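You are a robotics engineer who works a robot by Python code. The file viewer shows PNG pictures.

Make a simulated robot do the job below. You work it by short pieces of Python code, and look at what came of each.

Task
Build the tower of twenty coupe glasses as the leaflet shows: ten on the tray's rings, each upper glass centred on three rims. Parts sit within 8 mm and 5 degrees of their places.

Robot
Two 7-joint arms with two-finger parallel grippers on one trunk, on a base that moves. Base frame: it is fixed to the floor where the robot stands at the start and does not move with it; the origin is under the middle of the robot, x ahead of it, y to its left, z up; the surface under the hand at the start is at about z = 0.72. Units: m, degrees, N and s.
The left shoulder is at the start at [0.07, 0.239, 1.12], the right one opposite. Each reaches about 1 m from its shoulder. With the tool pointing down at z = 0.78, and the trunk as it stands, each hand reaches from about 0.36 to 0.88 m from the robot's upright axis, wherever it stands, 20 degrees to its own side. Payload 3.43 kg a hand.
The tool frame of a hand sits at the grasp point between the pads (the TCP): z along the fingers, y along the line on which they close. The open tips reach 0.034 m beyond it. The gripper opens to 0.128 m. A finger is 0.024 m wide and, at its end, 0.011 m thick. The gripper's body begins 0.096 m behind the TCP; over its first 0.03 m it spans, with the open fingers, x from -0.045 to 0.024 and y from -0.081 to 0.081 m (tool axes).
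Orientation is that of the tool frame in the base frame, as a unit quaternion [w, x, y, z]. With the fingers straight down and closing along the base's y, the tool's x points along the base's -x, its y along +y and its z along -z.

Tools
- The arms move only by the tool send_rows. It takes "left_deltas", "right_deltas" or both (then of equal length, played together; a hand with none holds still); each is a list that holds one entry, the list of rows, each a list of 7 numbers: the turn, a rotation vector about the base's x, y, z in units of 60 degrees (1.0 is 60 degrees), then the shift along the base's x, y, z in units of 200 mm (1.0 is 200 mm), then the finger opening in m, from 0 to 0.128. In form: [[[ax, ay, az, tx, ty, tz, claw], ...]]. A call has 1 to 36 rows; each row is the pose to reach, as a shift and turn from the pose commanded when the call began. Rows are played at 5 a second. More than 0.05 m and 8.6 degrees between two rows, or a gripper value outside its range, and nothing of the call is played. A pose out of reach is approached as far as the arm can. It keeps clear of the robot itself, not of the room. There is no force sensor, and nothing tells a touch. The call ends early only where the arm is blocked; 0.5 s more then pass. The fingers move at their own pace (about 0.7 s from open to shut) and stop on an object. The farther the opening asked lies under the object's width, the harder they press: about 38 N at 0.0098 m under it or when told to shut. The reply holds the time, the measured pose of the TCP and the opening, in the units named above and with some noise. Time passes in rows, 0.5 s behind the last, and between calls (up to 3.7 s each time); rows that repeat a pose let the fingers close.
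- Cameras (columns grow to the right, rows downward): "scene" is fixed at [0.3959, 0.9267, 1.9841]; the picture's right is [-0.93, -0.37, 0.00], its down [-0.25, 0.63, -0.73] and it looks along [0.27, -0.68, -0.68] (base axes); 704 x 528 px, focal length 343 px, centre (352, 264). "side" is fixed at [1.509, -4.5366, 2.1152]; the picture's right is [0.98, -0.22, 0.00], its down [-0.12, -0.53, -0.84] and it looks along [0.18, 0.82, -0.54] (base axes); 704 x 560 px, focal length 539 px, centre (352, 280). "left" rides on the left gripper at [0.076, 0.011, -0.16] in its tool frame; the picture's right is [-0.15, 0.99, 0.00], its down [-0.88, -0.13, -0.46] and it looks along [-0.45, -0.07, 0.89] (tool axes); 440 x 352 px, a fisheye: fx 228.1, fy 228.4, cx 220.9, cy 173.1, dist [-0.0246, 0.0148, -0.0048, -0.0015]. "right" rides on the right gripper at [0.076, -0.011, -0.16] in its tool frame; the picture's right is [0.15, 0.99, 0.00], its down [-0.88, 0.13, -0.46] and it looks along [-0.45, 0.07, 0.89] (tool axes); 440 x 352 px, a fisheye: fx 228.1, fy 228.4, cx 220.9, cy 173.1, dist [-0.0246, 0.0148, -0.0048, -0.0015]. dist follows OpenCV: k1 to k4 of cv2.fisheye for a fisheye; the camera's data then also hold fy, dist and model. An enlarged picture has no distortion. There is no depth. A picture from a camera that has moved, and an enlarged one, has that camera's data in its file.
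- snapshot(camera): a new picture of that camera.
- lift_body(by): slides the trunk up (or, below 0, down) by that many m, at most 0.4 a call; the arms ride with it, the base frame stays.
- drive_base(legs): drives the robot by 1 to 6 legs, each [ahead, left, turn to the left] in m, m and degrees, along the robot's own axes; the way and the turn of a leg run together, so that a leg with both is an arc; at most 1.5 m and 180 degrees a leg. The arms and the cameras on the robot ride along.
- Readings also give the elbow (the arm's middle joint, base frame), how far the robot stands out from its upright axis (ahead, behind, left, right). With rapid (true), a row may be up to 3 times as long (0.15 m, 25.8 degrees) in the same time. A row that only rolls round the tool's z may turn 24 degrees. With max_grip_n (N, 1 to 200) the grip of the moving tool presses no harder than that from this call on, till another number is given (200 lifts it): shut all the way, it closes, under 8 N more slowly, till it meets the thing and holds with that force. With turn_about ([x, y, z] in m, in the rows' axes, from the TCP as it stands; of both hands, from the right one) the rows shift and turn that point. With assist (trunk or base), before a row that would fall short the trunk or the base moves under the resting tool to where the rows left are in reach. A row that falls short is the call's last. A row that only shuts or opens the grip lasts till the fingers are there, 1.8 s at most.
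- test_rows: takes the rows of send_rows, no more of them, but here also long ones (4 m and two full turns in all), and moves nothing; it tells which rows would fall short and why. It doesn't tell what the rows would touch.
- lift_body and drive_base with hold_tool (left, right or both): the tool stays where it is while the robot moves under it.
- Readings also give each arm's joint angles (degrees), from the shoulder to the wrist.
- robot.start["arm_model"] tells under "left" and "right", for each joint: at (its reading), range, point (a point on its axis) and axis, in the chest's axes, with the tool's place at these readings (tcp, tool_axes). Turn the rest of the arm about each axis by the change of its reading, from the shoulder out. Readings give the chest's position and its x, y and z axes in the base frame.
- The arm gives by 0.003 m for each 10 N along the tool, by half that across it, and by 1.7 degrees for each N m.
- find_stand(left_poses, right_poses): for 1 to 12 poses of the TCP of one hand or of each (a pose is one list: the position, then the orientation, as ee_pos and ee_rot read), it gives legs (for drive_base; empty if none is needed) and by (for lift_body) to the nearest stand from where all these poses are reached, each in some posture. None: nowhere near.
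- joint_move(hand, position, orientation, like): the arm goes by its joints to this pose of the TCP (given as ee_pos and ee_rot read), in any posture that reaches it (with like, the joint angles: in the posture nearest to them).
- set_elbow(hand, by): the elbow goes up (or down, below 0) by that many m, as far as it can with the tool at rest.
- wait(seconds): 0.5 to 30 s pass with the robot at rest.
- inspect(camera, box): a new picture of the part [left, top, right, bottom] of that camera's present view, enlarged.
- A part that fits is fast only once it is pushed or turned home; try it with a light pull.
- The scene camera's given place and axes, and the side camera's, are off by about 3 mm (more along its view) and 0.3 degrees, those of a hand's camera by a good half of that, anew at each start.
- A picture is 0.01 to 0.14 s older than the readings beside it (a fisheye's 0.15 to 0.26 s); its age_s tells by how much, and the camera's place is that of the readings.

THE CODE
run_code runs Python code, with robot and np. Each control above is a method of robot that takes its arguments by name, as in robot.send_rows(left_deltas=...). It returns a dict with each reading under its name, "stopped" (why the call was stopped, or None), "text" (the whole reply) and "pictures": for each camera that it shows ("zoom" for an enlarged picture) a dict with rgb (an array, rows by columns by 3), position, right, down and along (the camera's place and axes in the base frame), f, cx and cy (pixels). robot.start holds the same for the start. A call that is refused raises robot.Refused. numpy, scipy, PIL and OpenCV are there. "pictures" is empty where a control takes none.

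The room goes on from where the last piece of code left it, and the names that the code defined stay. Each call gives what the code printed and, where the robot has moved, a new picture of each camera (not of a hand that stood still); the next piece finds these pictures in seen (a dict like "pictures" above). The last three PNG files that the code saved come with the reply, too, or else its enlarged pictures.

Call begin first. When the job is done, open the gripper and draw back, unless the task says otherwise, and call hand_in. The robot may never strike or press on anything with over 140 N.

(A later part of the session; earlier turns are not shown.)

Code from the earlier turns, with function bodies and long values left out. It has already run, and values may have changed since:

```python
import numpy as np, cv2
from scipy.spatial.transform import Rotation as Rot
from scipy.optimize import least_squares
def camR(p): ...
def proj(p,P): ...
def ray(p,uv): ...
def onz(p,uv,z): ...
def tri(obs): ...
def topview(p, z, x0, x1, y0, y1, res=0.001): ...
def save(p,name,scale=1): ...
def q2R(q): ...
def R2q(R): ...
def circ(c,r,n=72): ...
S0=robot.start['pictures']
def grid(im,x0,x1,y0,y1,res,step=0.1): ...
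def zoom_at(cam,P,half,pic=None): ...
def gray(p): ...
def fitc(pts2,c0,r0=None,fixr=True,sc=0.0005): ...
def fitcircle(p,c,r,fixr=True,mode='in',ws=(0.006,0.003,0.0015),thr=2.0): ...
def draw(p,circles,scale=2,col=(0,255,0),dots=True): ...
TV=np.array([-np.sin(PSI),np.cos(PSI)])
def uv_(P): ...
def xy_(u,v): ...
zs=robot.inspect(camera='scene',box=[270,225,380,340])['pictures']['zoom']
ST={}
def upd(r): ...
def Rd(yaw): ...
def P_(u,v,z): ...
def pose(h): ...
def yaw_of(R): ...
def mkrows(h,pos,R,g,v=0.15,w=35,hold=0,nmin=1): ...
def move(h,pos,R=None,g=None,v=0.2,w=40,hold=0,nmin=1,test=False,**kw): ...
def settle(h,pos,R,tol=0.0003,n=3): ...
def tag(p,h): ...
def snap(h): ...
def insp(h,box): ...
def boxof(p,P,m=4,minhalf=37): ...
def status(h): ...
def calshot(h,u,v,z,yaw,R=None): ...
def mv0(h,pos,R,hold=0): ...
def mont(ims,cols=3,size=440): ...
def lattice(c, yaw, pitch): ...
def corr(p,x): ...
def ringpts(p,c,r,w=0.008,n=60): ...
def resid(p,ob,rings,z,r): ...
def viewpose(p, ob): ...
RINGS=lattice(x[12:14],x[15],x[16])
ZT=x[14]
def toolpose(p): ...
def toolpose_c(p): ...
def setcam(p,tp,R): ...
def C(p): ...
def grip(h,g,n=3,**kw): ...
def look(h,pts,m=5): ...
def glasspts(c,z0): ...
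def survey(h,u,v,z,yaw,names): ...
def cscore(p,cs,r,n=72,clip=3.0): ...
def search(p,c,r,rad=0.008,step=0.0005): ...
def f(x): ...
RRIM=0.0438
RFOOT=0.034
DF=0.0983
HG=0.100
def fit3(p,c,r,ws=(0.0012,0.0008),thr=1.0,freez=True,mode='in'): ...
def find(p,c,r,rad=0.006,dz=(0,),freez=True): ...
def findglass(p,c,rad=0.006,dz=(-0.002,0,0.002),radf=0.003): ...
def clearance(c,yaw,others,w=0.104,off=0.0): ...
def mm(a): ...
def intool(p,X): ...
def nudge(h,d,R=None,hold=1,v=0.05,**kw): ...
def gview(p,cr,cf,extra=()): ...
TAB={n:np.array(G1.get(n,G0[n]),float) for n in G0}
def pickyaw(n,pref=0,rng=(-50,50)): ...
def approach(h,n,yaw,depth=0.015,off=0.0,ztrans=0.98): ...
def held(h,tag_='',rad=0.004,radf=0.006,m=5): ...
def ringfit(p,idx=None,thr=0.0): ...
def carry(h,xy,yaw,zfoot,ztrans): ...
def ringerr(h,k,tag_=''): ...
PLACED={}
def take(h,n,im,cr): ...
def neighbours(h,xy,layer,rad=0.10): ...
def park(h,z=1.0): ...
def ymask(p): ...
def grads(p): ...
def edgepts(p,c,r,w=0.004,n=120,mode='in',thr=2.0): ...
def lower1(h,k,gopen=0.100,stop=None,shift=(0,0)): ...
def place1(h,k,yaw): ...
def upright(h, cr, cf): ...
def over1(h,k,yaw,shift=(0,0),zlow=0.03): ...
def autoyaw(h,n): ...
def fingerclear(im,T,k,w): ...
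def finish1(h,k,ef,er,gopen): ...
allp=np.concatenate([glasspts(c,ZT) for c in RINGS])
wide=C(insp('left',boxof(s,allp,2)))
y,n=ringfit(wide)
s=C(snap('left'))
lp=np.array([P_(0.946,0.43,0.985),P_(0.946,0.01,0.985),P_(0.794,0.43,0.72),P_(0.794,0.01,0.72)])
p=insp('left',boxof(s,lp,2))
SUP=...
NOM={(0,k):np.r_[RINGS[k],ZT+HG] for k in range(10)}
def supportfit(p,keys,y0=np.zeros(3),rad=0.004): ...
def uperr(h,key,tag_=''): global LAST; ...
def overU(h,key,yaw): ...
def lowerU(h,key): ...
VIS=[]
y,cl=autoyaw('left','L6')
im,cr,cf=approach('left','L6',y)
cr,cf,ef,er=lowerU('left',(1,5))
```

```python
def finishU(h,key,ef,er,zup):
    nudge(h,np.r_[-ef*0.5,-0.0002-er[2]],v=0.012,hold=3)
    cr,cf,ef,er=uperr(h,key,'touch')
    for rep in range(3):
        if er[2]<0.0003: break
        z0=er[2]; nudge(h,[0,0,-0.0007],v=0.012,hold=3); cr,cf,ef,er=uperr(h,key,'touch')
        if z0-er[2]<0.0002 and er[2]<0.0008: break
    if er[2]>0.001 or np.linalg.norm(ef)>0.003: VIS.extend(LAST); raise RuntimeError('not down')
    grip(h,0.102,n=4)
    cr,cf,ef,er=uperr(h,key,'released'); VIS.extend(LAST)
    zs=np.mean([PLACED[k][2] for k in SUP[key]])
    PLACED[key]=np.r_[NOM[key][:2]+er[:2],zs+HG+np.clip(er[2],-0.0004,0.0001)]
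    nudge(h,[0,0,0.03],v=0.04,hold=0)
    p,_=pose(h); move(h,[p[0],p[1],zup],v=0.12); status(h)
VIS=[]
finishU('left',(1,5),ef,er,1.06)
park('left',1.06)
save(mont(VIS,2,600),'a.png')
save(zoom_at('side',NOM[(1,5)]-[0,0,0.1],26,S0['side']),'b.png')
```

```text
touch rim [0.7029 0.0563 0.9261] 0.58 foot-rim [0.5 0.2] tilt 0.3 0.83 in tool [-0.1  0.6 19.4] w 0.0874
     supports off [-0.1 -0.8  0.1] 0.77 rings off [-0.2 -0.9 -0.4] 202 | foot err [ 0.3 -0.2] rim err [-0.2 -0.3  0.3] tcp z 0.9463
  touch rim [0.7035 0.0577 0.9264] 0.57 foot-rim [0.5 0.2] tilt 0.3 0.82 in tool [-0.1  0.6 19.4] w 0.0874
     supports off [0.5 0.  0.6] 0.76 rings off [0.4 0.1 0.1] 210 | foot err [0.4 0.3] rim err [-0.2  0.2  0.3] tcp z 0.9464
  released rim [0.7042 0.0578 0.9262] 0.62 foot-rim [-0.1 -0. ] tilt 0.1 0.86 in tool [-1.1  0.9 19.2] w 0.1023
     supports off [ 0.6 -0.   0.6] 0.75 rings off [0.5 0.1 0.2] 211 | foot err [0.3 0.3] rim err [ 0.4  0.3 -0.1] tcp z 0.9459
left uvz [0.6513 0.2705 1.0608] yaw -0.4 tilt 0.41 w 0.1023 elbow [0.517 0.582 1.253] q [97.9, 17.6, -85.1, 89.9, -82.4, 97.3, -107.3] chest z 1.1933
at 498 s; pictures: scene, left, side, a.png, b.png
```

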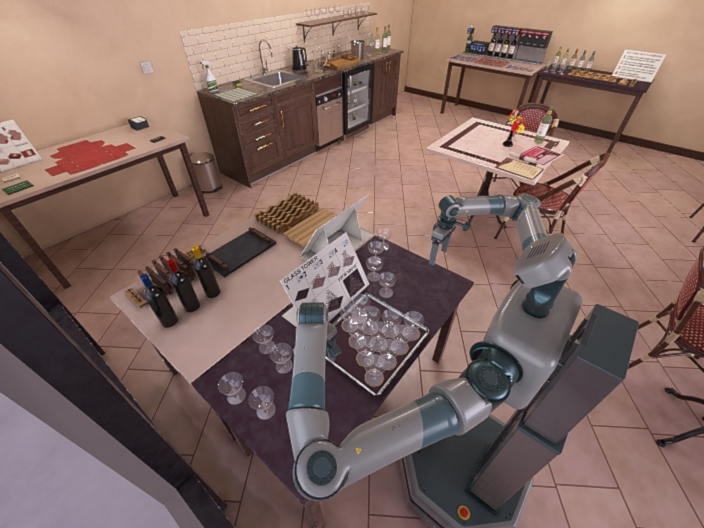

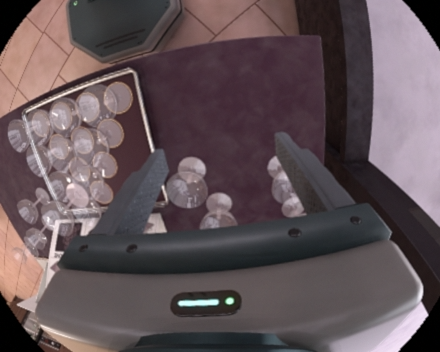

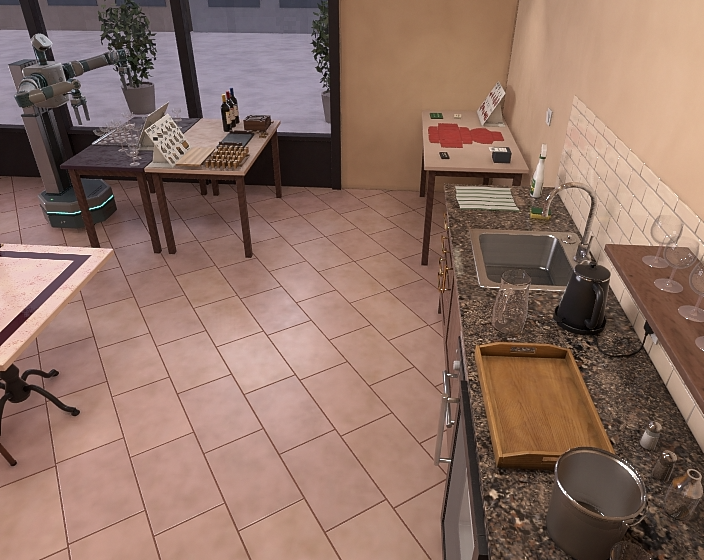

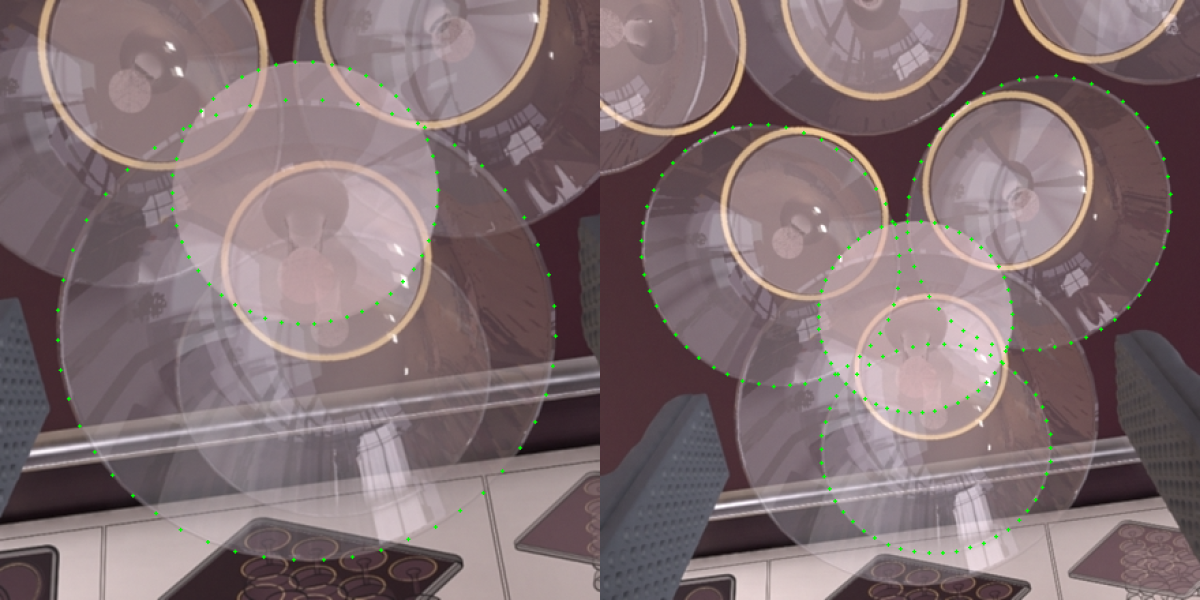

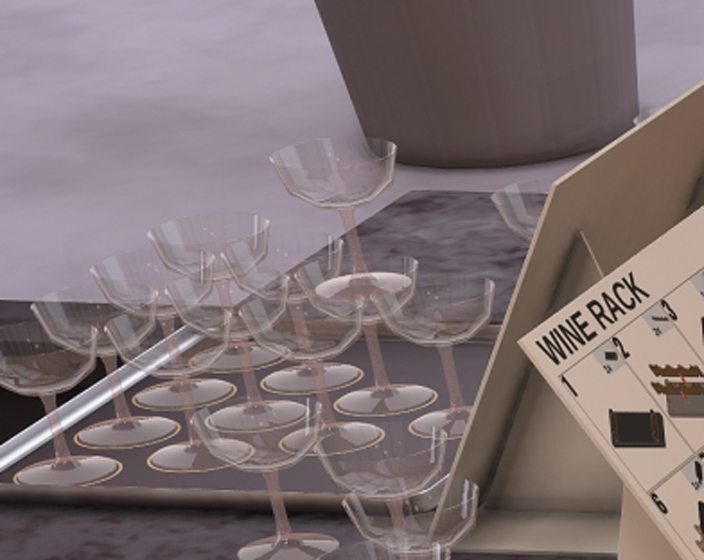

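```python
pl=C(p); un=lambda a:(439-(a[0]+0.5)/2+0.5,439-(a[1]+0.5)/2+0.5)
for a,b_ in (((29,190),(146,254)),((90,743),(290,516)),((850,628),(555,272))):
    X,e=tri([(pl,un(a)),(zs,b_)]); print(uv_(X),e)
def placeU(h,key,yaw,zup):
    overU(h,key,yaw); cr,cf,ef,er=lowerU(h,key); finishU(h,key,ef,er,zup)
VIS=[]
y,cl=autoyaw('right','R6'); print('yaw',y,cl); assert cl>0.01
im,cr,cf=approach('right','R6',y); take('right','R6',im,cr)
placeU('right',(1,4),0,1.06); park('right',1.06)
y,cl=autoyaw('left','L7'); print('yaw',y,cl); assert cl>0.01
im,cr,cf=approach('left','L7',y); take('left','L7',im,cr)
placeU('left',(1,3),-55,1.06)
save(mont(VIS,3,450),'a.png')
```

```text
[0.943 0.428 0.984] [array([ 0.9, -1.4]), array([ 0.3, -2.1])]
[0.795 0.429 0.723] [array([ 0.6, -1.8]), array([-0.6, -1.8])]
[0.794 0.009 0.722] [array([ 1.1, -1.2]), array([ 0.5, -1.5])]
yaw -15 0.07464724684891041
R6 hover: rim [ 0.6611 -0.2134  0.8183] 0.78 foot-rim [ 0.2 -0.1] 0.99 in tool [-2.4  0.1 95.2]
R6 hover: rim [ 0.6614 -0.2146  0.8189] 0.81 foot-rim [-0.1 -0. ] 0.99 in tool [ 3.1  0.3 50.4]
  down: rim [ 0.6619 -0.2153  0.8195] 0.78 foot-rim [ 0.2 -0.2] 0.99 in tool [-1.1 -0.7 19.7]
  down: rim [ 0.6617 -0.2157  0.8192] 0.77 foot-rim [-0.   0.1] 0.99 in tool [-0.2 -0.3 18.4]
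  lifted rim [ 0.6623 -0.2143  0.8336] 0.74 foot-rim [ 0.3 -0. ] tilt 0.2 0.99 in tool [ 0.2  0.8 18.8] w 0.0863
  over rim [0.6138 0.039  1.0588] 0.58 foot-rim [-0.2 -0.6] tilt 0.4 0.77 in tool [-0.3  1.1 19.4] w 0.0863
     supports off [-0.3  0.1 -0.5] 0.72 rings off [-0.6  0.  -0.5] 277 | foot err [ 0.6 -0. ] rim err [  0.8   0.6 133.5] tcp z 1.0774
  neighbours {(1, 5): ([-0.6, 0.4], 0.49)}
  z30 rim [0.6134 0.0373 0.956 ] 0.42 foot-rim [ 0.7 -0.1] tilt 0.4 0.74 in tool [ 0.1  0.7 18.7] w 0.0863
     supports off [ 1.1 -0.3 -0.4] 0.72 rings off [ 0.9 -0.4 -0.6] 305 | foot err [-0.2 -0.9] rim err [-1.  -0.7 30.7] tcp z 0.9746
  z10 rim [0.6131 0.0394 0.9368] 0.46 foot-rim [ 0.8 -0.1] tilt 0.5 0.81 in tool [ 0.2  0.7 18.3] w 0.0863
     supports off [0.6 0.6 1.1] 0.69 rings off [0.4 0.5 0.8] 306 | foot err [0.  0.4] rim err [-0.7  0.5  9.9] tcp z 0.9554
  z3 rim [0.6139 0.0386 0.93  ] 0.48 foot-rim [ 0.7 -0.2] tilt 0.4 0.82 in tool [ 0.1  0.8 18.2] w 0.0863
     supports off [ 0.8  0.5 -0.1] 0.72 rings off [ 0.6  0.3 -0.2] 297 | foot err [ 0.6 -0.3] rim err [-0.2 -0.1  4.3] tcp z 0.948
  touch rim [0.613  0.0382 0.9265] 0.47 foot-rim [ 0.5 -0.1] tilt 0.3 0.82 in tool [ 0.1  0.8 18.3] w 0.0863
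     supports off [0.1 0.  0.1] 0.65 rings off [ 0.2 -0.1 -0. ] 307 | foot err [ 0.1 -0.3] rim err [-0.4 -0.2  0.6] tcp z 0.9447
  touch rim [0.6133 0.0383 0.9262] 0.47 foot-rim [ 0.  -0.2] tilt 0.1 0.82 in tool [ 0.   0.8 18.5] w 0.0863
     supports off [0.1 0.2 0.1] 0.63 rings off [ 0.2 -0.1  0. ] 311 | foot err [-0.  -0.3] rim err [-0.1 -0.2  0.3] tcp z 0.9445
  released rim [0.6139 0.0388 0.926 ] 0.51 foot-rim [ 0. -0.] tilt 0.0 0.82 in tool [ 0.3  0.4 16.4] w 0.1021
     supports off [ 0.7  0.8 -0. ] 0.65 rings off [ 0.8  0.7 -0.5] 312 | foot err [-0.1 -0.3] rim err [-0.1 -0.3  0.2] tcp z 0.9427
right uvz [0.5714 0.2244 1.0602] yaw 0.3 tilt 0.11 w 0.1021 elbow [ 0.519 -0.11   1.247] q [95.2, 19.4, -81.3, 105.7, -82.7, 98.4, -93.0] chest z 1.2014
yaw 15 0.06669060602940702
L7 hover: rim [0.8123 0.3134 0.8206] 0.81 foot-rim [ 0.3 -0.2] 1.00 in tool [-1.4 -0.9 94.5]
L7 hover: rim [0.8122 0.3127 0.8198] 0.82 foot-rim [ 0.2 -0.2] 0.99 in tool [ 1.4  0.3 48.5]
  down: rim [0.8117 0.3132 0.82  ] 0.80 foot-rim [-0.  0.] 1.00 in tool [ 0.8 -0.3 16.8]
  down: rim [0.8118 0.3128 0.8216] 0.80 foot-rim [-0.1 -0.1] 0.99 in tool [-0.3 -0.2 19. ]
  lifted rim [0.8126 0.3133 0.8356] 0.74 foot-rim [-0.  -0.1] tilt 0.0 0.99 in tool [-0.6  0.6 19.1] w 0.086
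  over rim [0.6408 0.1288 1.0616] 0.53 foot-rim [-0.  -0.6] tilt 0.4 0.78 in tool [-0.6  0.5 19.4] w 0.086
     supports off [0.1 1.2 0.1] 0.78 rings off [0.1 1.1 0.2] 270 | foot err [-0.9  1.2] rim err [ -0.9   1.8 135.5] tcp z 1.0821
  neighbours {(1, 5): ([0.1, 0.9], 0.57), (1, 4): ([0.2, 1.1], 0.62)}
  z30 rim [0.6417 0.1259 0.9547] 0.72 foot-rim [-0.3  0.4] tilt 0.3 0.84 in tool [-0.8  0.5 20.2] w 0.086
     supports off [-0.6  0.1 -0.8] 0.72 rings off [-0.7  0.  -0.8] 286 | foot err [0.3 0.4] rim err [ 0.7 -0.  29.6] tcp z 0.9747
  z10 rim [0.6424 0.1257 0.9364] 0.76 foot-rim [-0.3  0.3] tilt 0.3 0.79 in tool [-0.7  0.5 20.2] w 0.086
     supports off [ 0.6 -0.5  0.1] 0.75 rings off [ 0.5 -0.7  0.2] 284 | foot err [-0.1  0.8] rim err [ 0.2  0.4 10.3] tcp z 0.9572
  z3 rim [0.6424 0.1255 0.9284] 0.69 foot-rim [-0.3  0.2] tilt 0.2 0.76 in tool [-0.7  0.5 20. ] w 0.086
     supports off [ 0.8 -0.1 -0.7] 0.76 rings off [ 0.6 -0.3 -0.6] 281 | foot err [-0.3  0.1] rim err [ 0.  -0.1  3.1] tcp z 0.9485
  touch rim [0.6427 0.1256 0.9256] 0.72 foot-rim [-0.2  0.3] tilt 0.2 0.76 in tool [-0.7  0.5 20. ] w 0.086
     supports off [ 0.5 -0.  -0.1] 0.74 rings off [ 0.5 -0.1 -0. ] 314 | foot err [0.3 0.1] rim err [ 0.5 -0.2 -0.3] tcp z 0.9465
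  released rim [0.6426 0.1255 0.926 ] 0.68 foot-rim [ 0.  -0.1] tilt 0.1 0.78 in tool [-0.4  0.3 19.4] w 0.1019
     supports off [ 0.6 -0.4  0.2] 0.75 rings off [ 0.6 -0.5  0.3] 331 | foot err [0.4 0. ] rim err [ 0.4  0.1 -0.1] tcp z 0.946
left uvz [0.5711 0.3165 1.0588] yaw -54.9 tilt 0.92 w 0.1019 elbow [0.499 0.64  1.234] q [95.6, 25.8, -80.3, 108.9, -81.3, 100.5, -150.8] chest z 1.1902
at 567 s; pictures: scene, right, left, side, a.png
```

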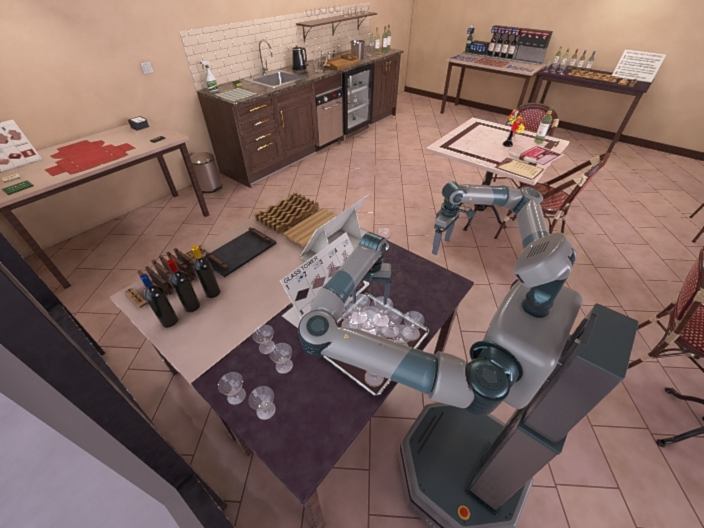

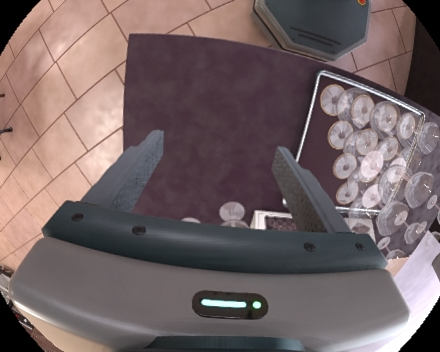

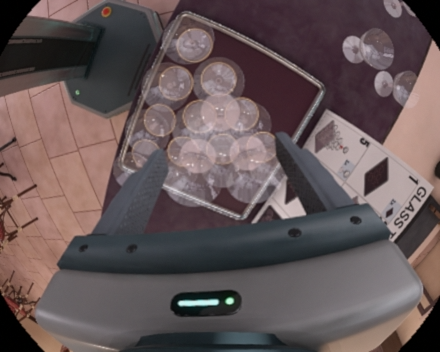

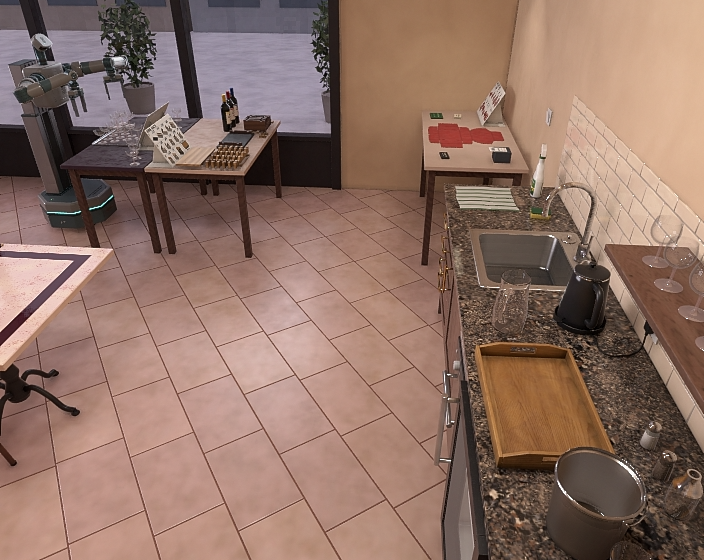

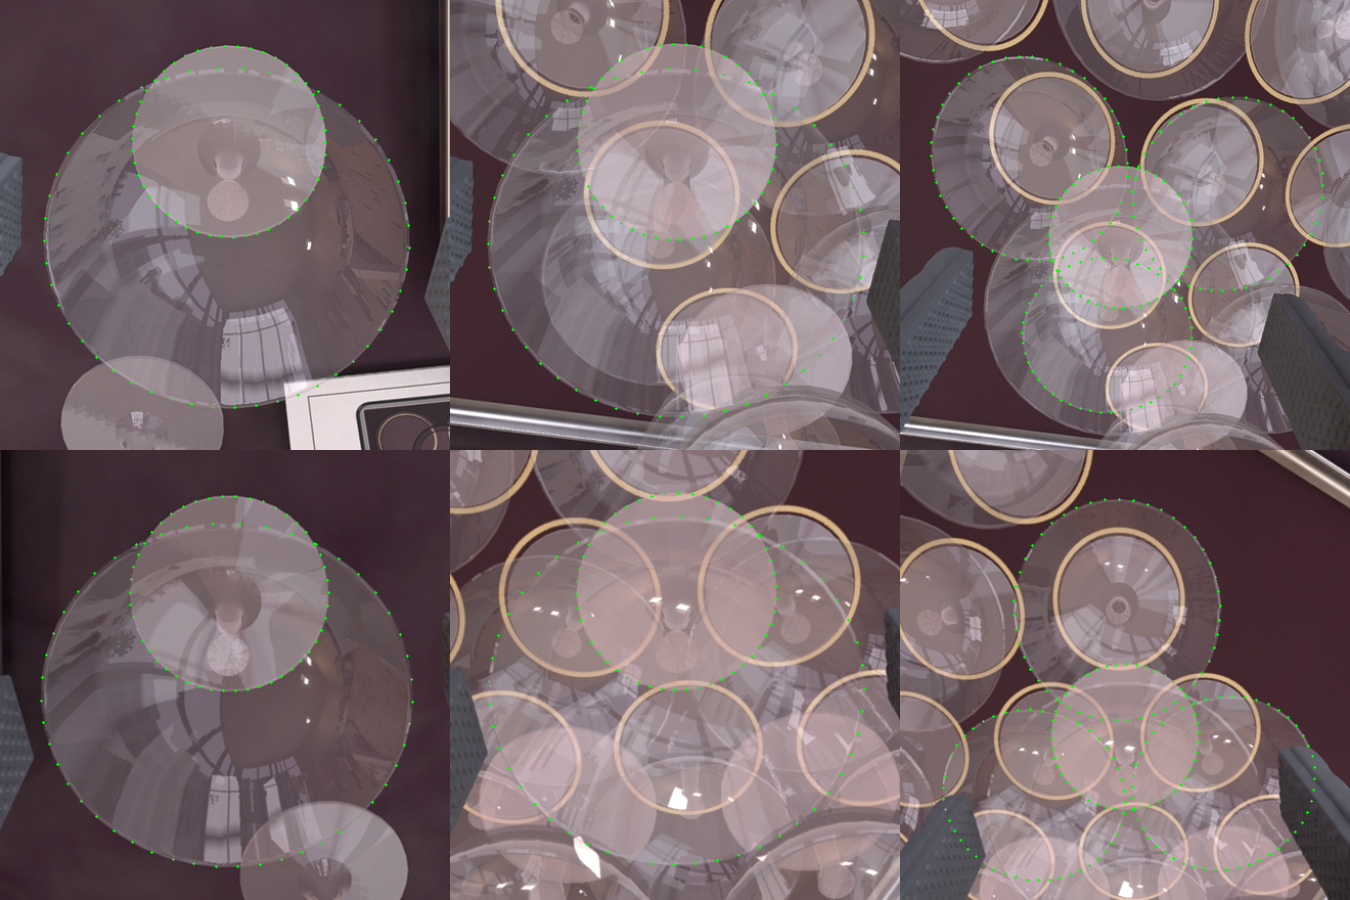

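```python
def finishU(h,key,ef,er,zup):
    nudge(h,np.r_[-ef*0.5,-0.0001-er[2]],v=0.012,hold=3)
    cr,cf,ef,er=uperr(h,key,'touch')
    for rep in range(3):
        if er[2]<0.00065: break
        z0=er[2]; nudge(h,[0,0,-0.0007],v=0.012,hold=3); cr,cf,ef,er=uperr(h,key,'touch')
        if z0-er[2]<0.0002 and er[2]<0.0009: break
    if er[2]>0.001 or np.linalg.norm(ef)>0.003: VIS.extend(LAST); raise RuntimeError('not down')
    grip(h,0.102,n=4)
    cr,cf,ef,er=uperr(h,key,'released'); VIS.extend(LAST)
    zs=np.mean([PLACED[k][2] for k in SUP[key]])
    PLACED[key]=np.r_[NOM[key][:2]+er[:2],zs+HG+np.clip(er[2],-0.0002,0.0)]
    nudge(h,[0,0,0.03],v=0.04,hold=0)
    p,_=pose(h); move(h,[p[0],p[1],zup],v=0.12); status(h)
VIS=[]
for n,key,yaw in (('L8',(1,1),0),('L9',(1,0),-55)):
    y,cl=autoyaw('left',n); print('yaw',y,cl); assert cl>0.01
    im,cr,cf=approach('left',n,y); status('left'); take('left',n,im,cr)
    placeU('left',key,yaw,1.06)
park('left',1.06)
save(mont(VIS,3,450),'a.png')
```

```text
yaw 15 0.0794020647456328
L8 hover: rim [0.9027 0.5145 0.821 ] 0.78 foot-rim [ 0.1 -0. ] 0.99 in tool [-0.5  0.7 92.3]
L8 hover: rim [0.9023 0.5136 0.8192] 0.84 foot-rim [ 0.2 -0. ] 0.99 in tool [-0.4 -0.6 48.9]
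  down: rim [0.9017 0.5155 0.8194] 0.80 foot-rim [ 0. -0.] 0.97 in tool [ 1.   0.6 20.4]
  down: rim [0.9018 0.5146 0.8202] 0.79 foot-rim [-0. -0.] 0.98 in tool [-0.5 -0.5 18.1]
left uvz [0.6998 0.7675 0.8389] yaw 15.4 tilt 0.11 w 0.1059 elbow [0.367 0.82  1.137] q [79.3, 56.0, -89.2, 70.4, -93.0, 80.0, -150.2] chest z 1.1852
  lifted rim [0.9024 0.5162 0.8357] 0.69 foot-rim [-0.3 -0. ] tilt 0.2 0.98 in tool [-0.6  0.6 17.5] w 0.0848
  over rim [0.5525 0.1075 1.0588] 0.59 foot-rim [-0.5  0.2] tilt 0.3 0.73 in tool [-0.9  0.7 18.3] w 0.0848
     supports off [ 0.9  1.4 -1.2] 0.67 rings off [ 1.   1.3 -0.4] 256 | foot err [-0.5 -0.3] rim err [ -0.   -0.4 134. ] tcp z 1.077
  neighbours {(1, 4): ([0.8, 1.4], 0.66), (1, 3): ([0.8, 1.8], 0.46)}
  z30 rim [0.5532 0.1079 0.9561] 0.60 foot-rim [ 0.6 -0.1] tilt 0.4 0.70 in tool [-0.9  0.7 18.3] w 0.0848
     supports off [ 1.   0.2 -0.9] 0.71 rings off [ 1.1  0.1 -0.3] 296 | foot err [1.1 1. ] rim err [ 0.5  1.1 31. ] tcp z 0.9749
  z10 rim [0.5528 0.1074 0.9343] 0.56 foot-rim [ 0.4 -0.3] tilt 0.3 0.76 in tool [-1.1  0.9 18.2] w 0.0848
     supports off [ 0.7  0.2 -0.9] 0.68 rings off [ 0.7  0.  -0.4] 319 | foot err [0.8 0.4] rim err [0.5 0.7 9.3] tcp z 0.9536
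  z3 rim [0.5504 0.1078 0.9283] 0.47 foot-rim [ 0.8 -0.3] tilt 0.5 0.77 in tool [-0.8  0.7 18.1] w 0.0848
     supports off [ 0.4  0.1 -0.8] 0.67 rings off [ 0.5 -0.1 -0.1] 322 | foot err [-0.8  0.8] rim err [-1.7  1.1  3.1] tcp z 0.9462
  z3 rim [0.5522 0.1057 0.9276] 0.53 foot-rim [ 0.4 -0.3] tilt 0.3 0.77 in tool [-1.1  0.9 18.1] w 0.0848
     supports off [ 0.7 -0.5 -1. ] 0.63 rings off [ 0.8 -0.6 -0.4] 336 | foot err [ 0.3 -0.6] rim err [-0.2 -0.3  2.6] tcp z 0.9461
  touch rim [0.5524 0.1062 0.9253] 0.53 foot-rim [ 0.4 -0.2] tilt 0.3 0.78 in tool [-1.1  0.9 18.2] w 0.0848
     supports off [ 0.5 -0.4 -1. ] 0.66 rings off [ 0.5 -0.5 -0.4] 322 | foot err [ 0.6 -0.2] rim err [0.3 0.  0.4] tcp z 0.9445
  released rim [0.5525 0.1063 0.9254] 0.53 foot-rim [ 0.3 -0.2] tilt 0.2 0.78 in tool [-1.   1.1 17.6] w 0.1017
     supports off [ 0.5 -0.1 -0.6] 0.65 rings off [ 0.7 -0.3  0. ] 321 | foot err [ 0.6 -0.3] rim err [ 0.3 -0.1  0.1] tcp z 0.943
left uvz [0.4921 0.2686 1.0614] yaw -0.2 tilt 0.51 w 0.1017 elbow [0.509 0.606 1.273] q [102.9, 21.1, -84.1, 118.8, -75.0, 93.5, -81.4] chest z 1.1754
yaw 15 0.05984721905830944
L9 hover: rim [0.9319 0.3278 0.8197] 0.81 foot-rim [ 0.1 -0.1] 0.99 in tool [ 0.8 -1.6 92.8]
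L9 hover: rim [0.9324 0.328  0.8201] 0.79 foot-rim [ 0.1 -0.1] 0.98 in tool [-0.9  1.5 49.9]
  down: rim [0.9308 0.3283 0.8197] 0.84 foot-rim [ 0.1 -0.2] 0.99 in tool [ 0.8  0.  19.5]
left uvz [0.7858 0.5982 0.8394] yaw 15.0 tilt 0.23 w 0.1057 elbow [0.464 0.708 1.124] q [81.6, 36.1, -90.0, 60.6, -93.4, 82.0, -140.5] chest z 1.1787
  lifted rim [0.9318 0.3276 0.8345] 0.73 foot-rim [0.1 0. ] tilt 0.1 1.00 in tool [ 0.7  0.7 18.8] w 0.085
  over rim [0.5792 0.1941 1.0607] 0.54 foot-rim [-0.4 -2.2] tilt 1.3 0.82 in tool [ 0.8  0.6 18.6] w 0.085
     supports off [-0.7 -1.5  0.7] 0.77 rings off [-0.5 -2.1  1.1] 183 | foot err [-0.6 -0.6] rim err [-1.00e-01  1.60e+00  1.34e+02] tcp z 1.08
  neighbours {(1, 3): ([-1.0, -1.5], 0.51), (1, 1): ([-1.0, -1.5], 0.38)}
  z30 rim [0.579  0.1921 0.9551] 0.80 foot-rim [0.3 0.7] tilt 0.4 0.83 in tool [ 0.5  0.5 20.3] w 0.085
     supports off [ 0.4 -1.1 -0.5] 0.70 rings off [ 0.4 -1.2 -0.4] 181 | foot err [-1.2 -0.1] rim err [-1.5 -0.8 29.6] tcp z 0.9758
  z10 rim [0.5807 0.1944 0.9352] 0.74 foot-rim [0.4 0.6] tilt 0.4 0.81 in tool [ 0.6  0.6 19.9] w 0.085
     supports off [ 0.7  0.6 -0.1] 0.71 rings off [ 0.7  0.5 -0.1] 182 | foot err [0.4 0.3] rim err [-0.  -0.3  9.4] tcp z 0.9555
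  z3 rim [0.5803 0.1934 0.9291] 0.78 foot-rim [0.4 0.6] tilt 0.4 0.78 in tool [ 0.5  0.6 19.9] w 0.085
     supports off [0.5 0.3 0.2] 0.72 rings off [0.5 0.3 0.2] 189 | foot err [ 0.1 -0.3] rim err [-0.3 -1.   3. ] tcp z 0.9493
  touch rim [0.5807 0.1935 0.9252] 0.78 foot-rim [0.4 0.6] tilt 0.5 0.79 in tool [ 0.6  0.5 19.8] w 0.085
     supports off [ 0.7 -0.3 -0.4] 0.73 rings off [ 0.7 -0.4 -0.4] 186 | foot err [0.5 0.4] rim err [ 0.1 -0.3 -0.3] tcp z 0.9461
  released rim [0.5807 0.195  0.9258] 0.74 foot-rim [-0.1 -0.1] tilt 0.1 0.80 in tool [ 0.8  1.5 20.4] w 0.1018
     supports off [ 0.   0.3 -0. ] 0.74 rings off [-0.1  0.2  0.1] 198 | foot err [0.5 0.5] rim err [ 0.7  0.6 -0.2] tcp z 0.947
left uvz [0.493  0.3611 1.0594] yaw -55.3 tilt 1.13 w 0.1018 elbow [0.471 0.691 1.248] q [101.5, 33.5, -81.6, 124.2, -73.7, 97.6, -142.8] chest z 1.169
at 642 s; pictures: scene, left, side, a.png
```

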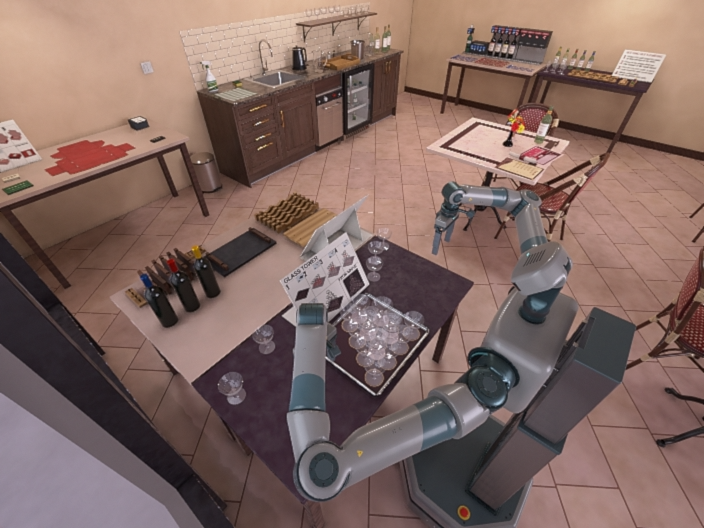

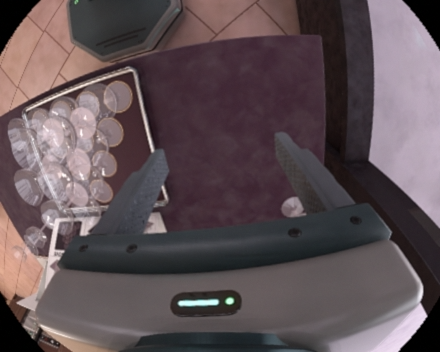

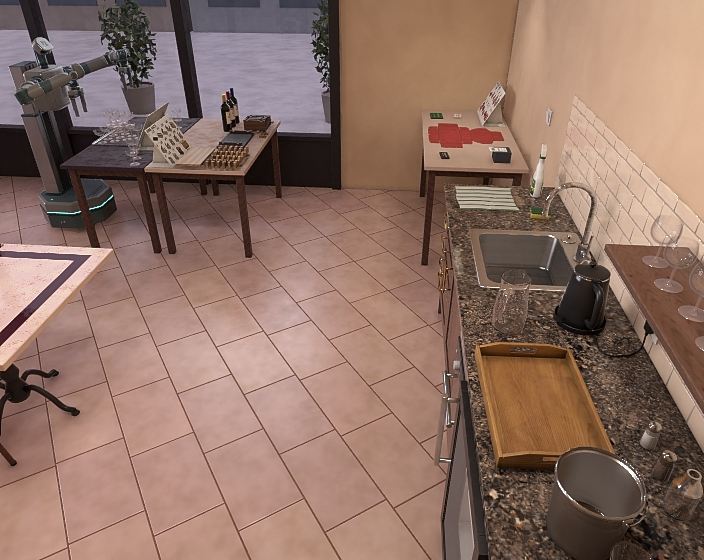

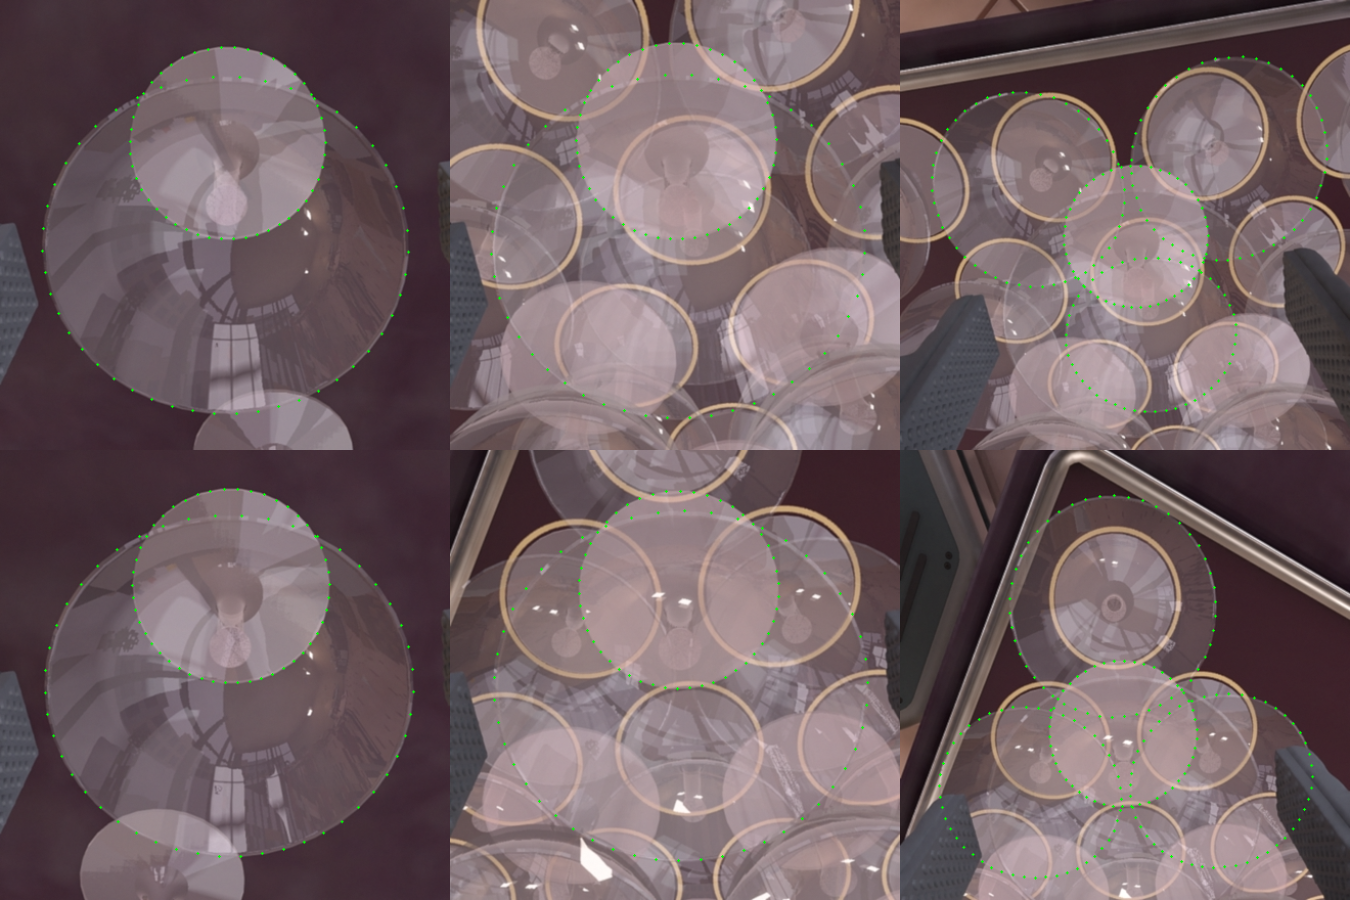

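```python
from scipy.spatial import cKDTree
def boxpts(x,y,z,st=0.008):
    g=np.meshgrid(*[np.linspace(a,b,max(2,int((b-a)/st)+1)) for a,b in (x,y,z)]); return np.stack([k.ravel() for k in g],-1)
HANDPTS=np.concatenate([boxpts((-.012,.012),(.053,.07),(-.096,.034)),boxpts((-.012,.012),(-.07,-.053),(-.096,.034)),boxpts((-.045,.03),(-.085,.085),(-.17,-.096)),boxpts((.03,.105),(-.035,.035),(-.2,-.145))])
LEAF=np.array([P_(0.794+t*0.149,v,0.722+t*0.262) for t in np.linspace(0,1,60) for v in np.linspace(0.009,0.429,85)]+
              [P_(1.063+t*0.149,v,0.978-t*0.26) for t in np.linspace(0,1,30) for v in np.linspace(-0.32,0.1,40)]+
              [P_(u,v,z) for u in np.linspace(1.02,1.2,10) for v in np.linspace(-0.32,0.1,20) for z in (0.72,0.78)])
LT=cKDTree(LEAF)
def leafclear(c,yaw): return min(LT.query(Rd(yaw).apply(HANDPTS)+np.r_[c,z])[0].min() for z in (0.838,0.87,0.9,0.95))
for n in TAB:
    oth=[c for k,c in TAB.items() if k!=n]
    print(n,uv_(TAB[n]),[(y,round(1e3*leafclear(TAB[n],y)),round(1e3*clearance(TAB[n],y,oth,0.106))) for y in (-75,-60,-45,-30,-15,0,10,20,45)])
for y in (-60,10): print(move('right',np.r_[TAB['R7'],0.84],Rd(y),test=True)['text'])
```

```text
L10 [0.832 0.802] [(-75, 334, 179), (-60, 314, 174), (-45, 298, 158), (-30, 287, 143), (-15, 285, 131), (0, 290, 124), (10, 296, 123), (20, 292, 124), (45, 295, 126)]
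L11 [0.91  0.583] [(-75, 104, 179), (-60, 87, 174), (-45, 68, 158), (-30, 58, 143), (-15, 60, 131), (0, 69, 124), (10, 67, 123), (20, 64, 124), (45, 73, 126)]
R7 [ 0.812 -0.053] [(-75, 27, 70), (-60, 17, 84), (-45, 5, 75), (-30, 2, 61), (-15, 3, 45), (0, 15, 31), (10, 24, 25), (20, 32, 22), (45, 53, 22)]
R8 [ 0.883 -0.164] [(-75, 71, 70), (-60, 74, 75), (-45, 83, 60), (-30, 85, 44), (-15, 89, 31), (0, 88, 24), (10, 81, 24), (20, 79, 22), (45, 83, 22)]
R9 [ 0.919 -0.292] [(-75, 40, 88), (-60, 43, 75), (-45, 49, 60), (-30, 61, 44), (-15, 75, 31), (0, 92, 24), (10, 86, 24), (20, 77, 24), (45, 51, 30)]
every row is in reach
every row is in reach
at 642 s; pictures: scene, side
```

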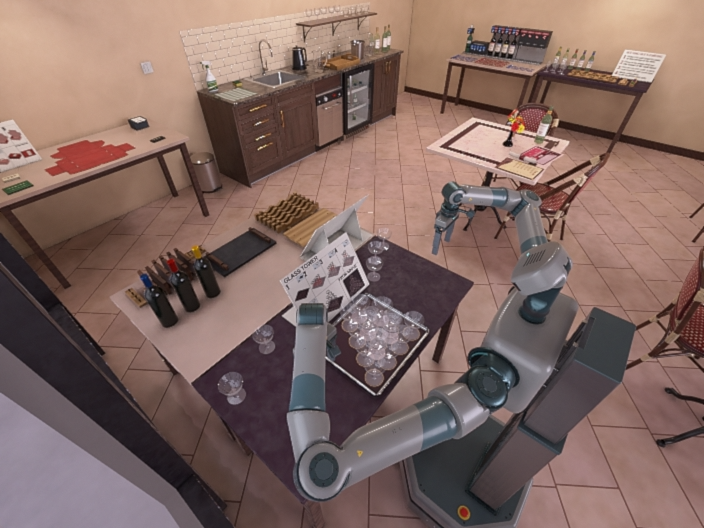

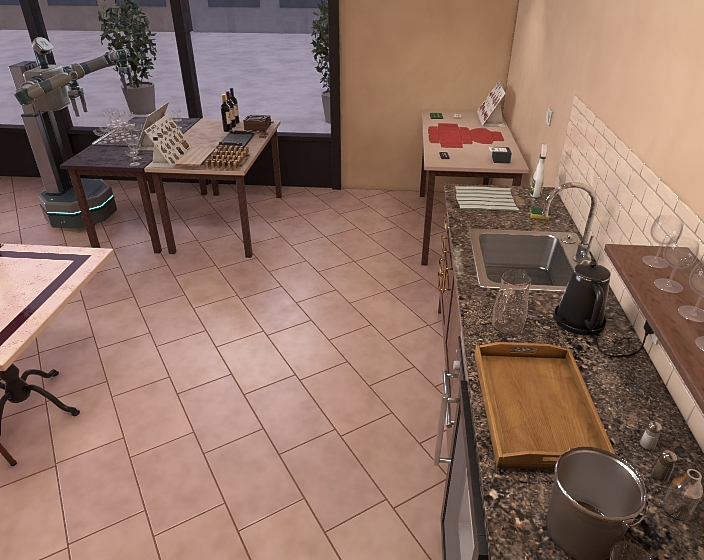

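```python
VIS=[]
im,cr,cf=approach('right','R7',10); status('right'); take('right','R7',im,cr)
placeU('right',(1,2),55,1.06)
move('right',P_(0.58,0.24,1.10),Rd(0),g=0.128); upd(robot.wait(seconds=0.6))
def audit(h,keys):
    s=C(snap(h)); allp=np.concatenate([glasspts(c,ZT) for c in RINGS]+[circ(PLACED[k],0.045) for k in keys])
    wide=C(insp(h,boxof(s,allp,2))); y,n=ringfit(wide); print('ring off',mm(y),n)
    for k in keys:
        c=PLACED[k]+y; p=C(insp(h,boxof(s,glasspts(c,c[2]-HG),3)))
        cr,nr=find(p,c,RRIM,0.004,freez=False); cf,nf=find(p,c-[0,0,DF],RFOOT,0.003,freez=False)
        print(k,'rim err',mm(cr-y-NOM[k])[:2],'%.2f'%nr,'foot err',mm(cf-y-NOM[k])[:2],'%.2f'%nf,'stored',mm(PLACED[k]-NOM[k]))
    return draw(wide,[(PLACED[k]+y,RRIM) for k in keys],2)
save(audit('right',[k for k in PLACED if k[0]==1]),'b.png')
park('right',1.10)
save(mont(VIS,3,450),'a.png')
```

```text
R7 hover: rim [ 0.7541 -0.2988  0.8202] 0.69 foot-rim [-0.   0.1] 0.97 in tool [ 2.2  0.6 93.6]
R7 hover: rim [ 0.7547 -0.2986  0.8192] 0.69 foot-rim [0.3 0.1] 0.99 in tool [ 0.1 -1.2 49.8]
  down: rim [ 0.7539 -0.2996  0.8211] 0.67 foot-rim [-0. -0.] 1.00 in tool [ 0.8 -0.1 17.7]
right uvz [ 0.8103 -0.0534  0.8389] yaw 10.0 tilt 0.11 w 0.1063 elbow [ 0.492 -0.174  1.112] q [82.2, 29.1, -88.6, 55.8, -94.4, 83.8, -163.1] chest z 1.167
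  lifted rim [ 0.755  -0.3     0.8341] 0.60 foot-rim [ 0.1 -0.1] tilt 0.1 0.99 in tool [ 0.5  0.7 17.9] w 0.0866
  over rim [0.5227 0.0209 1.0601] 0.59 foot-rim [0.6 0.1] tilt 0.4 0.79 in tool [-0.3  1.  18.6] w 0.0866
     supports off [-1.  -0.5  0.6] 0.73 rings off [-1.1 -0.7  0.3] 147 | foot err [1.  2.4] rim err [  0.4   2.3 133.5] tcp z 1.0785
  neighbours {(1, 4): ([-1.0, -0.4], 0.56), (1, 1): ([-0.8, -0.8], 0.51)}
  z30 rim [0.5229 0.0185 0.9569] 0.56 foot-rim [0.  0.2] tilt 0.1 0.66 in tool [-0.4  1.3 19.4] w 0.0866
     supports off [-0.4 -0.4 -0.1] 0.61 rings off [-0.4 -0.5 -0.4] 175 | foot err [-0.   0.1] rim err [-0.  -0.1 31. ] tcp z 0.9765
  z10 rim [0.5224 0.0188 0.9358] 0.56 foot-rim [-0.1  0.1] tilt 0.1 0.67 in tool [-0.4  1.2 19.6] w 0.0866
     supports off [-0.6 -0.2  0.4] 0.57 rings off [-0.6 -0.3  0.2] 180 | foot err [-0.4  0.1] rim err [-0.4 -0.1  9.5] tcp z 0.9555
  z3 rim [0.5234 0.019  0.9292] 0.52 foot-rim [-0.1  0.1] tilt 0.1 0.69 in tool [-0.5  1.2 19.4] w 0.0866
     supports off [-0.1 -0.3  0.6] 0.57 rings off [ 0.1 -0.4  0.5] 164 | foot err [0.1 0.3] rim err [0.2 0.2 2.7] tcp z 0.9479
  touch rim [0.5225 0.0176 0.9253] 0.56 foot-rim [-0.3  0. ] tilt 0.2 0.73 in tool [-0.4  1.2 19.2] w 0.0866
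     supports off [-0.4 -0.7 -0.3] 0.57 rings off [-0.3 -0.8 -0.4] 161 | foot err [-0.7 -0.7] rim err [-0.5 -0.8 -0.4] tcp z 0.9441
  released rim [0.5232 0.0186 0.9242] 0.51 foot-rim [-0.4 -0.6] tilt 0.4 0.68 in tool [-0.5  1.6 20.4] w 0.1016
     supports off [ 0.2 -0.1 -0.4] 0.56 rings off [ 0.1 -0.1 -0.5] 175 | foot err [-0.7 -0.9] rim err [-0.3 -0.4 -1.3] tcp z 0.9443
right uvz [0.4932 0.1769 1.0593] yaw 55.2 tilt 0.41 w 0.1016 elbow [ 0.499 -0.159  1.233] q [99.0, 26.3, -79.0, 121.2, -75.0, 98.3, -138.3] chest z 1.1704
ring off [ 0.5 -0.1 -0.7] 238
(1, 5) rim err [1. 1.] 0.68 foot err [0.8 0.7] 0.66 stored [ 0.4  0.3 -0.6]
(1, 4) rim err [0.2 0.3] 0.59 foot err [0.3 0.1] 0.85 stored [-0.1 -0.3 -0.3]
(1, 3) rim err [0.7 0.9] 0.68 foot err [0.6 0.6] 0.79 stored [ 0.4  0.1 -0.3]
(1, 1) rim err [0.6 0.1] 0.66 foot err [ 0.7 -0. ] 0.88 stored [ 0.3 -0.1 -0.2]
(1, 0) rim err [0.5 1.2] 0.65 foot err [0.4 0.9] 0.81 stored [ 0.7  0.6 -0.4]
(1, 2) rim err [-0.7 -0.9] 0.60 foot err [-0.6 -1.1] 0.81 stored [-0.3 -0.4 -0.4]
at 682 s; pictures: scene, right, side, b.png, a.png
```

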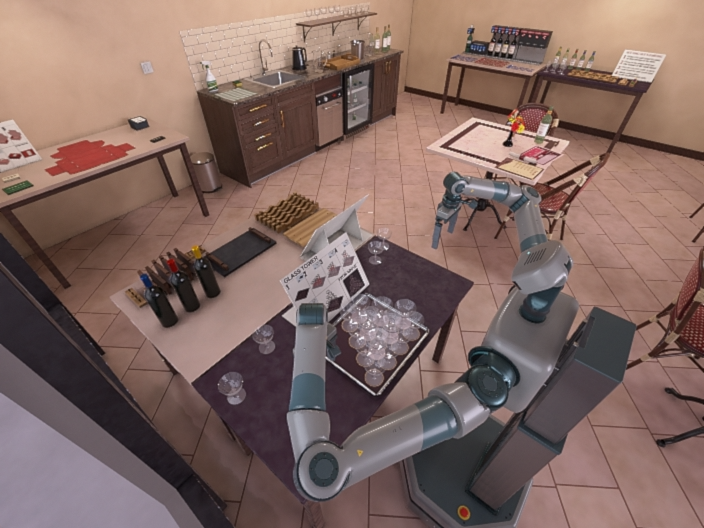

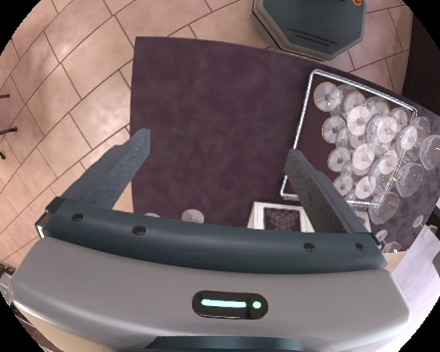

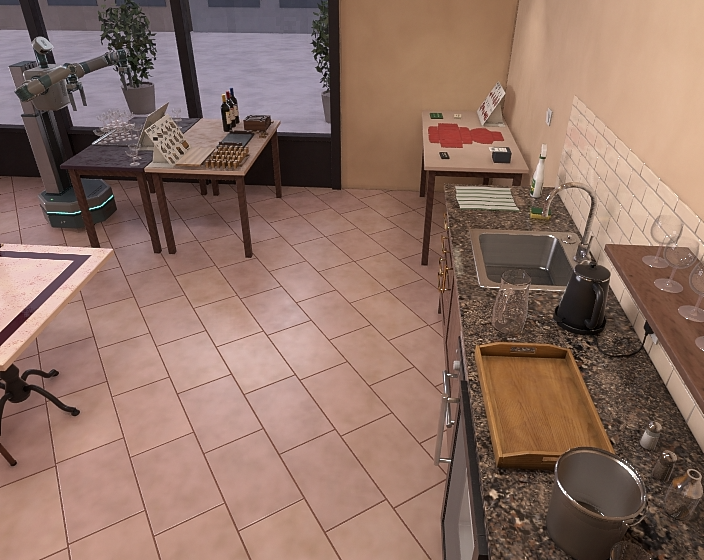

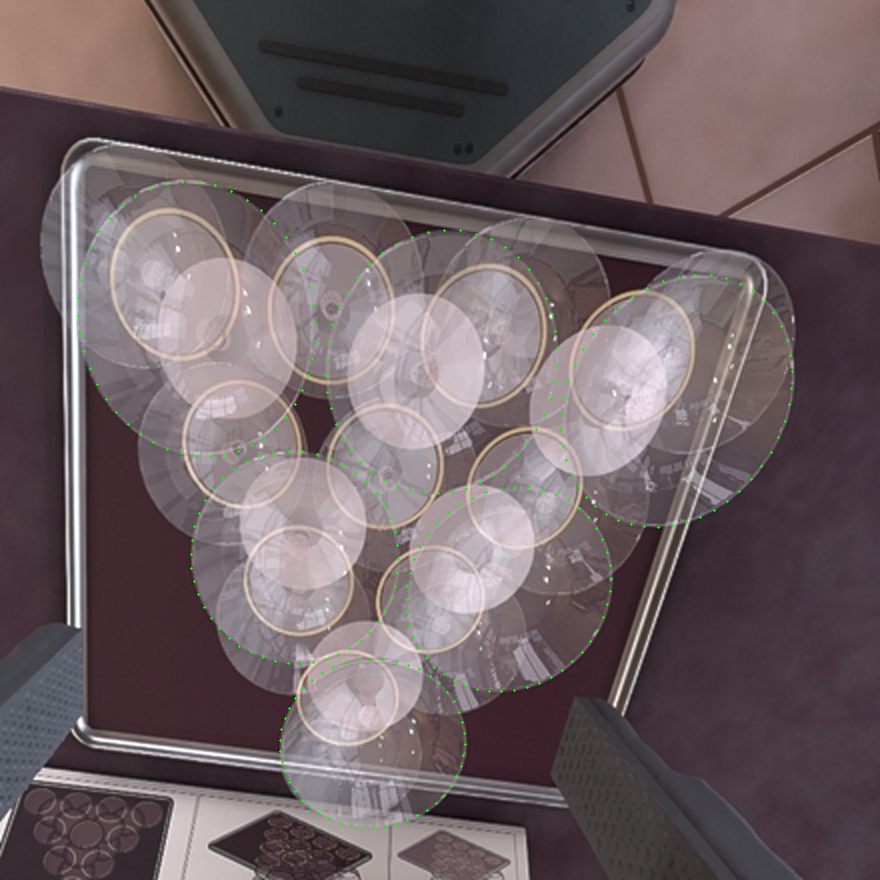

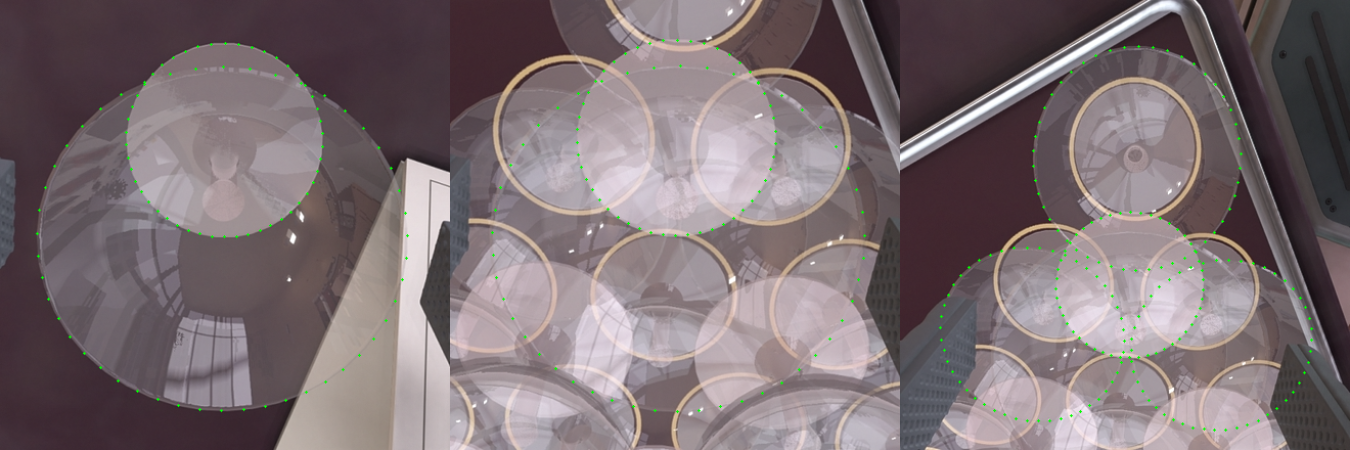

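```python
r=upd(robot.lift_body(by=0.09))
r=upd(robot.drive_base(legs=[[0.14,-0.015,0]]))
print(r['text']); print(uv_(ST['robot x, y, heading'][:2])); status('left'); status('right')
save(robot.inspect(camera='side',box=[0,30,200,230])['pictures']['zoom'],'a.png')
```

```text
clock: 686.0
left_ee_pos: [0.8206, 0.3929, 1.1502]
left_ee_rot: [0.003, 0.153, 0.988, 0.0]
left_gripper_width: 0.1018
left_joint angles: [103.8, 69.1, -85.3, 117.6, -77.6, 102.9, -129.6]
left_elbow: [0.6669, 0.6875, 1.3044]
right_ee_pos: [0.5836, -0.3376, 1.1923]
right_ee_rot: [0.0, 0.157, 0.988, -0.001]
right_gripper_width: 0.1278
right_joint angles: [106.2, 65.1, -81.7, 116.9, -73.1, 107.1, -124.9]
right_elbow: [0.3085, -0.5023, 1.3199]
trunk travel left (down, up): [-0.738, 0.202]
robot x, y, heading: [0.2384, 0.1645, -17.8]
stands out: [0.539, 0.299, 0.703, 0.69]
chest position: [0.2404, 0.1616, 1.2561]
chest axes: [[0.952, -0.3059, -0.0026], [0.3059, 0.952, -0.0001], [0.0025, -0.0007, 1.0]]
[0.176 0.23 ]
left uvz [0.6601 0.6261 1.1502] yaw 0.3 tilt 0.34 w 0.1018 elbow [0.423 0.859 1.304] q [103.8, 69.1, -85.3, 117.6, -77.6, 102.9, -129.6] chest z 1.2561
right uvz [ 0.6591 -0.1419  1.1923] yaw -0.2 tilt 0.11 w 0.1278 elbow [ 0.448 -0.383  1.32 ] q [106.2, 65.1, -81.7, 116.9, -73.1, 107.1, -124.9] chest z 1.2561
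at 686 s; pictures: scene, right, left, side, a.png
```

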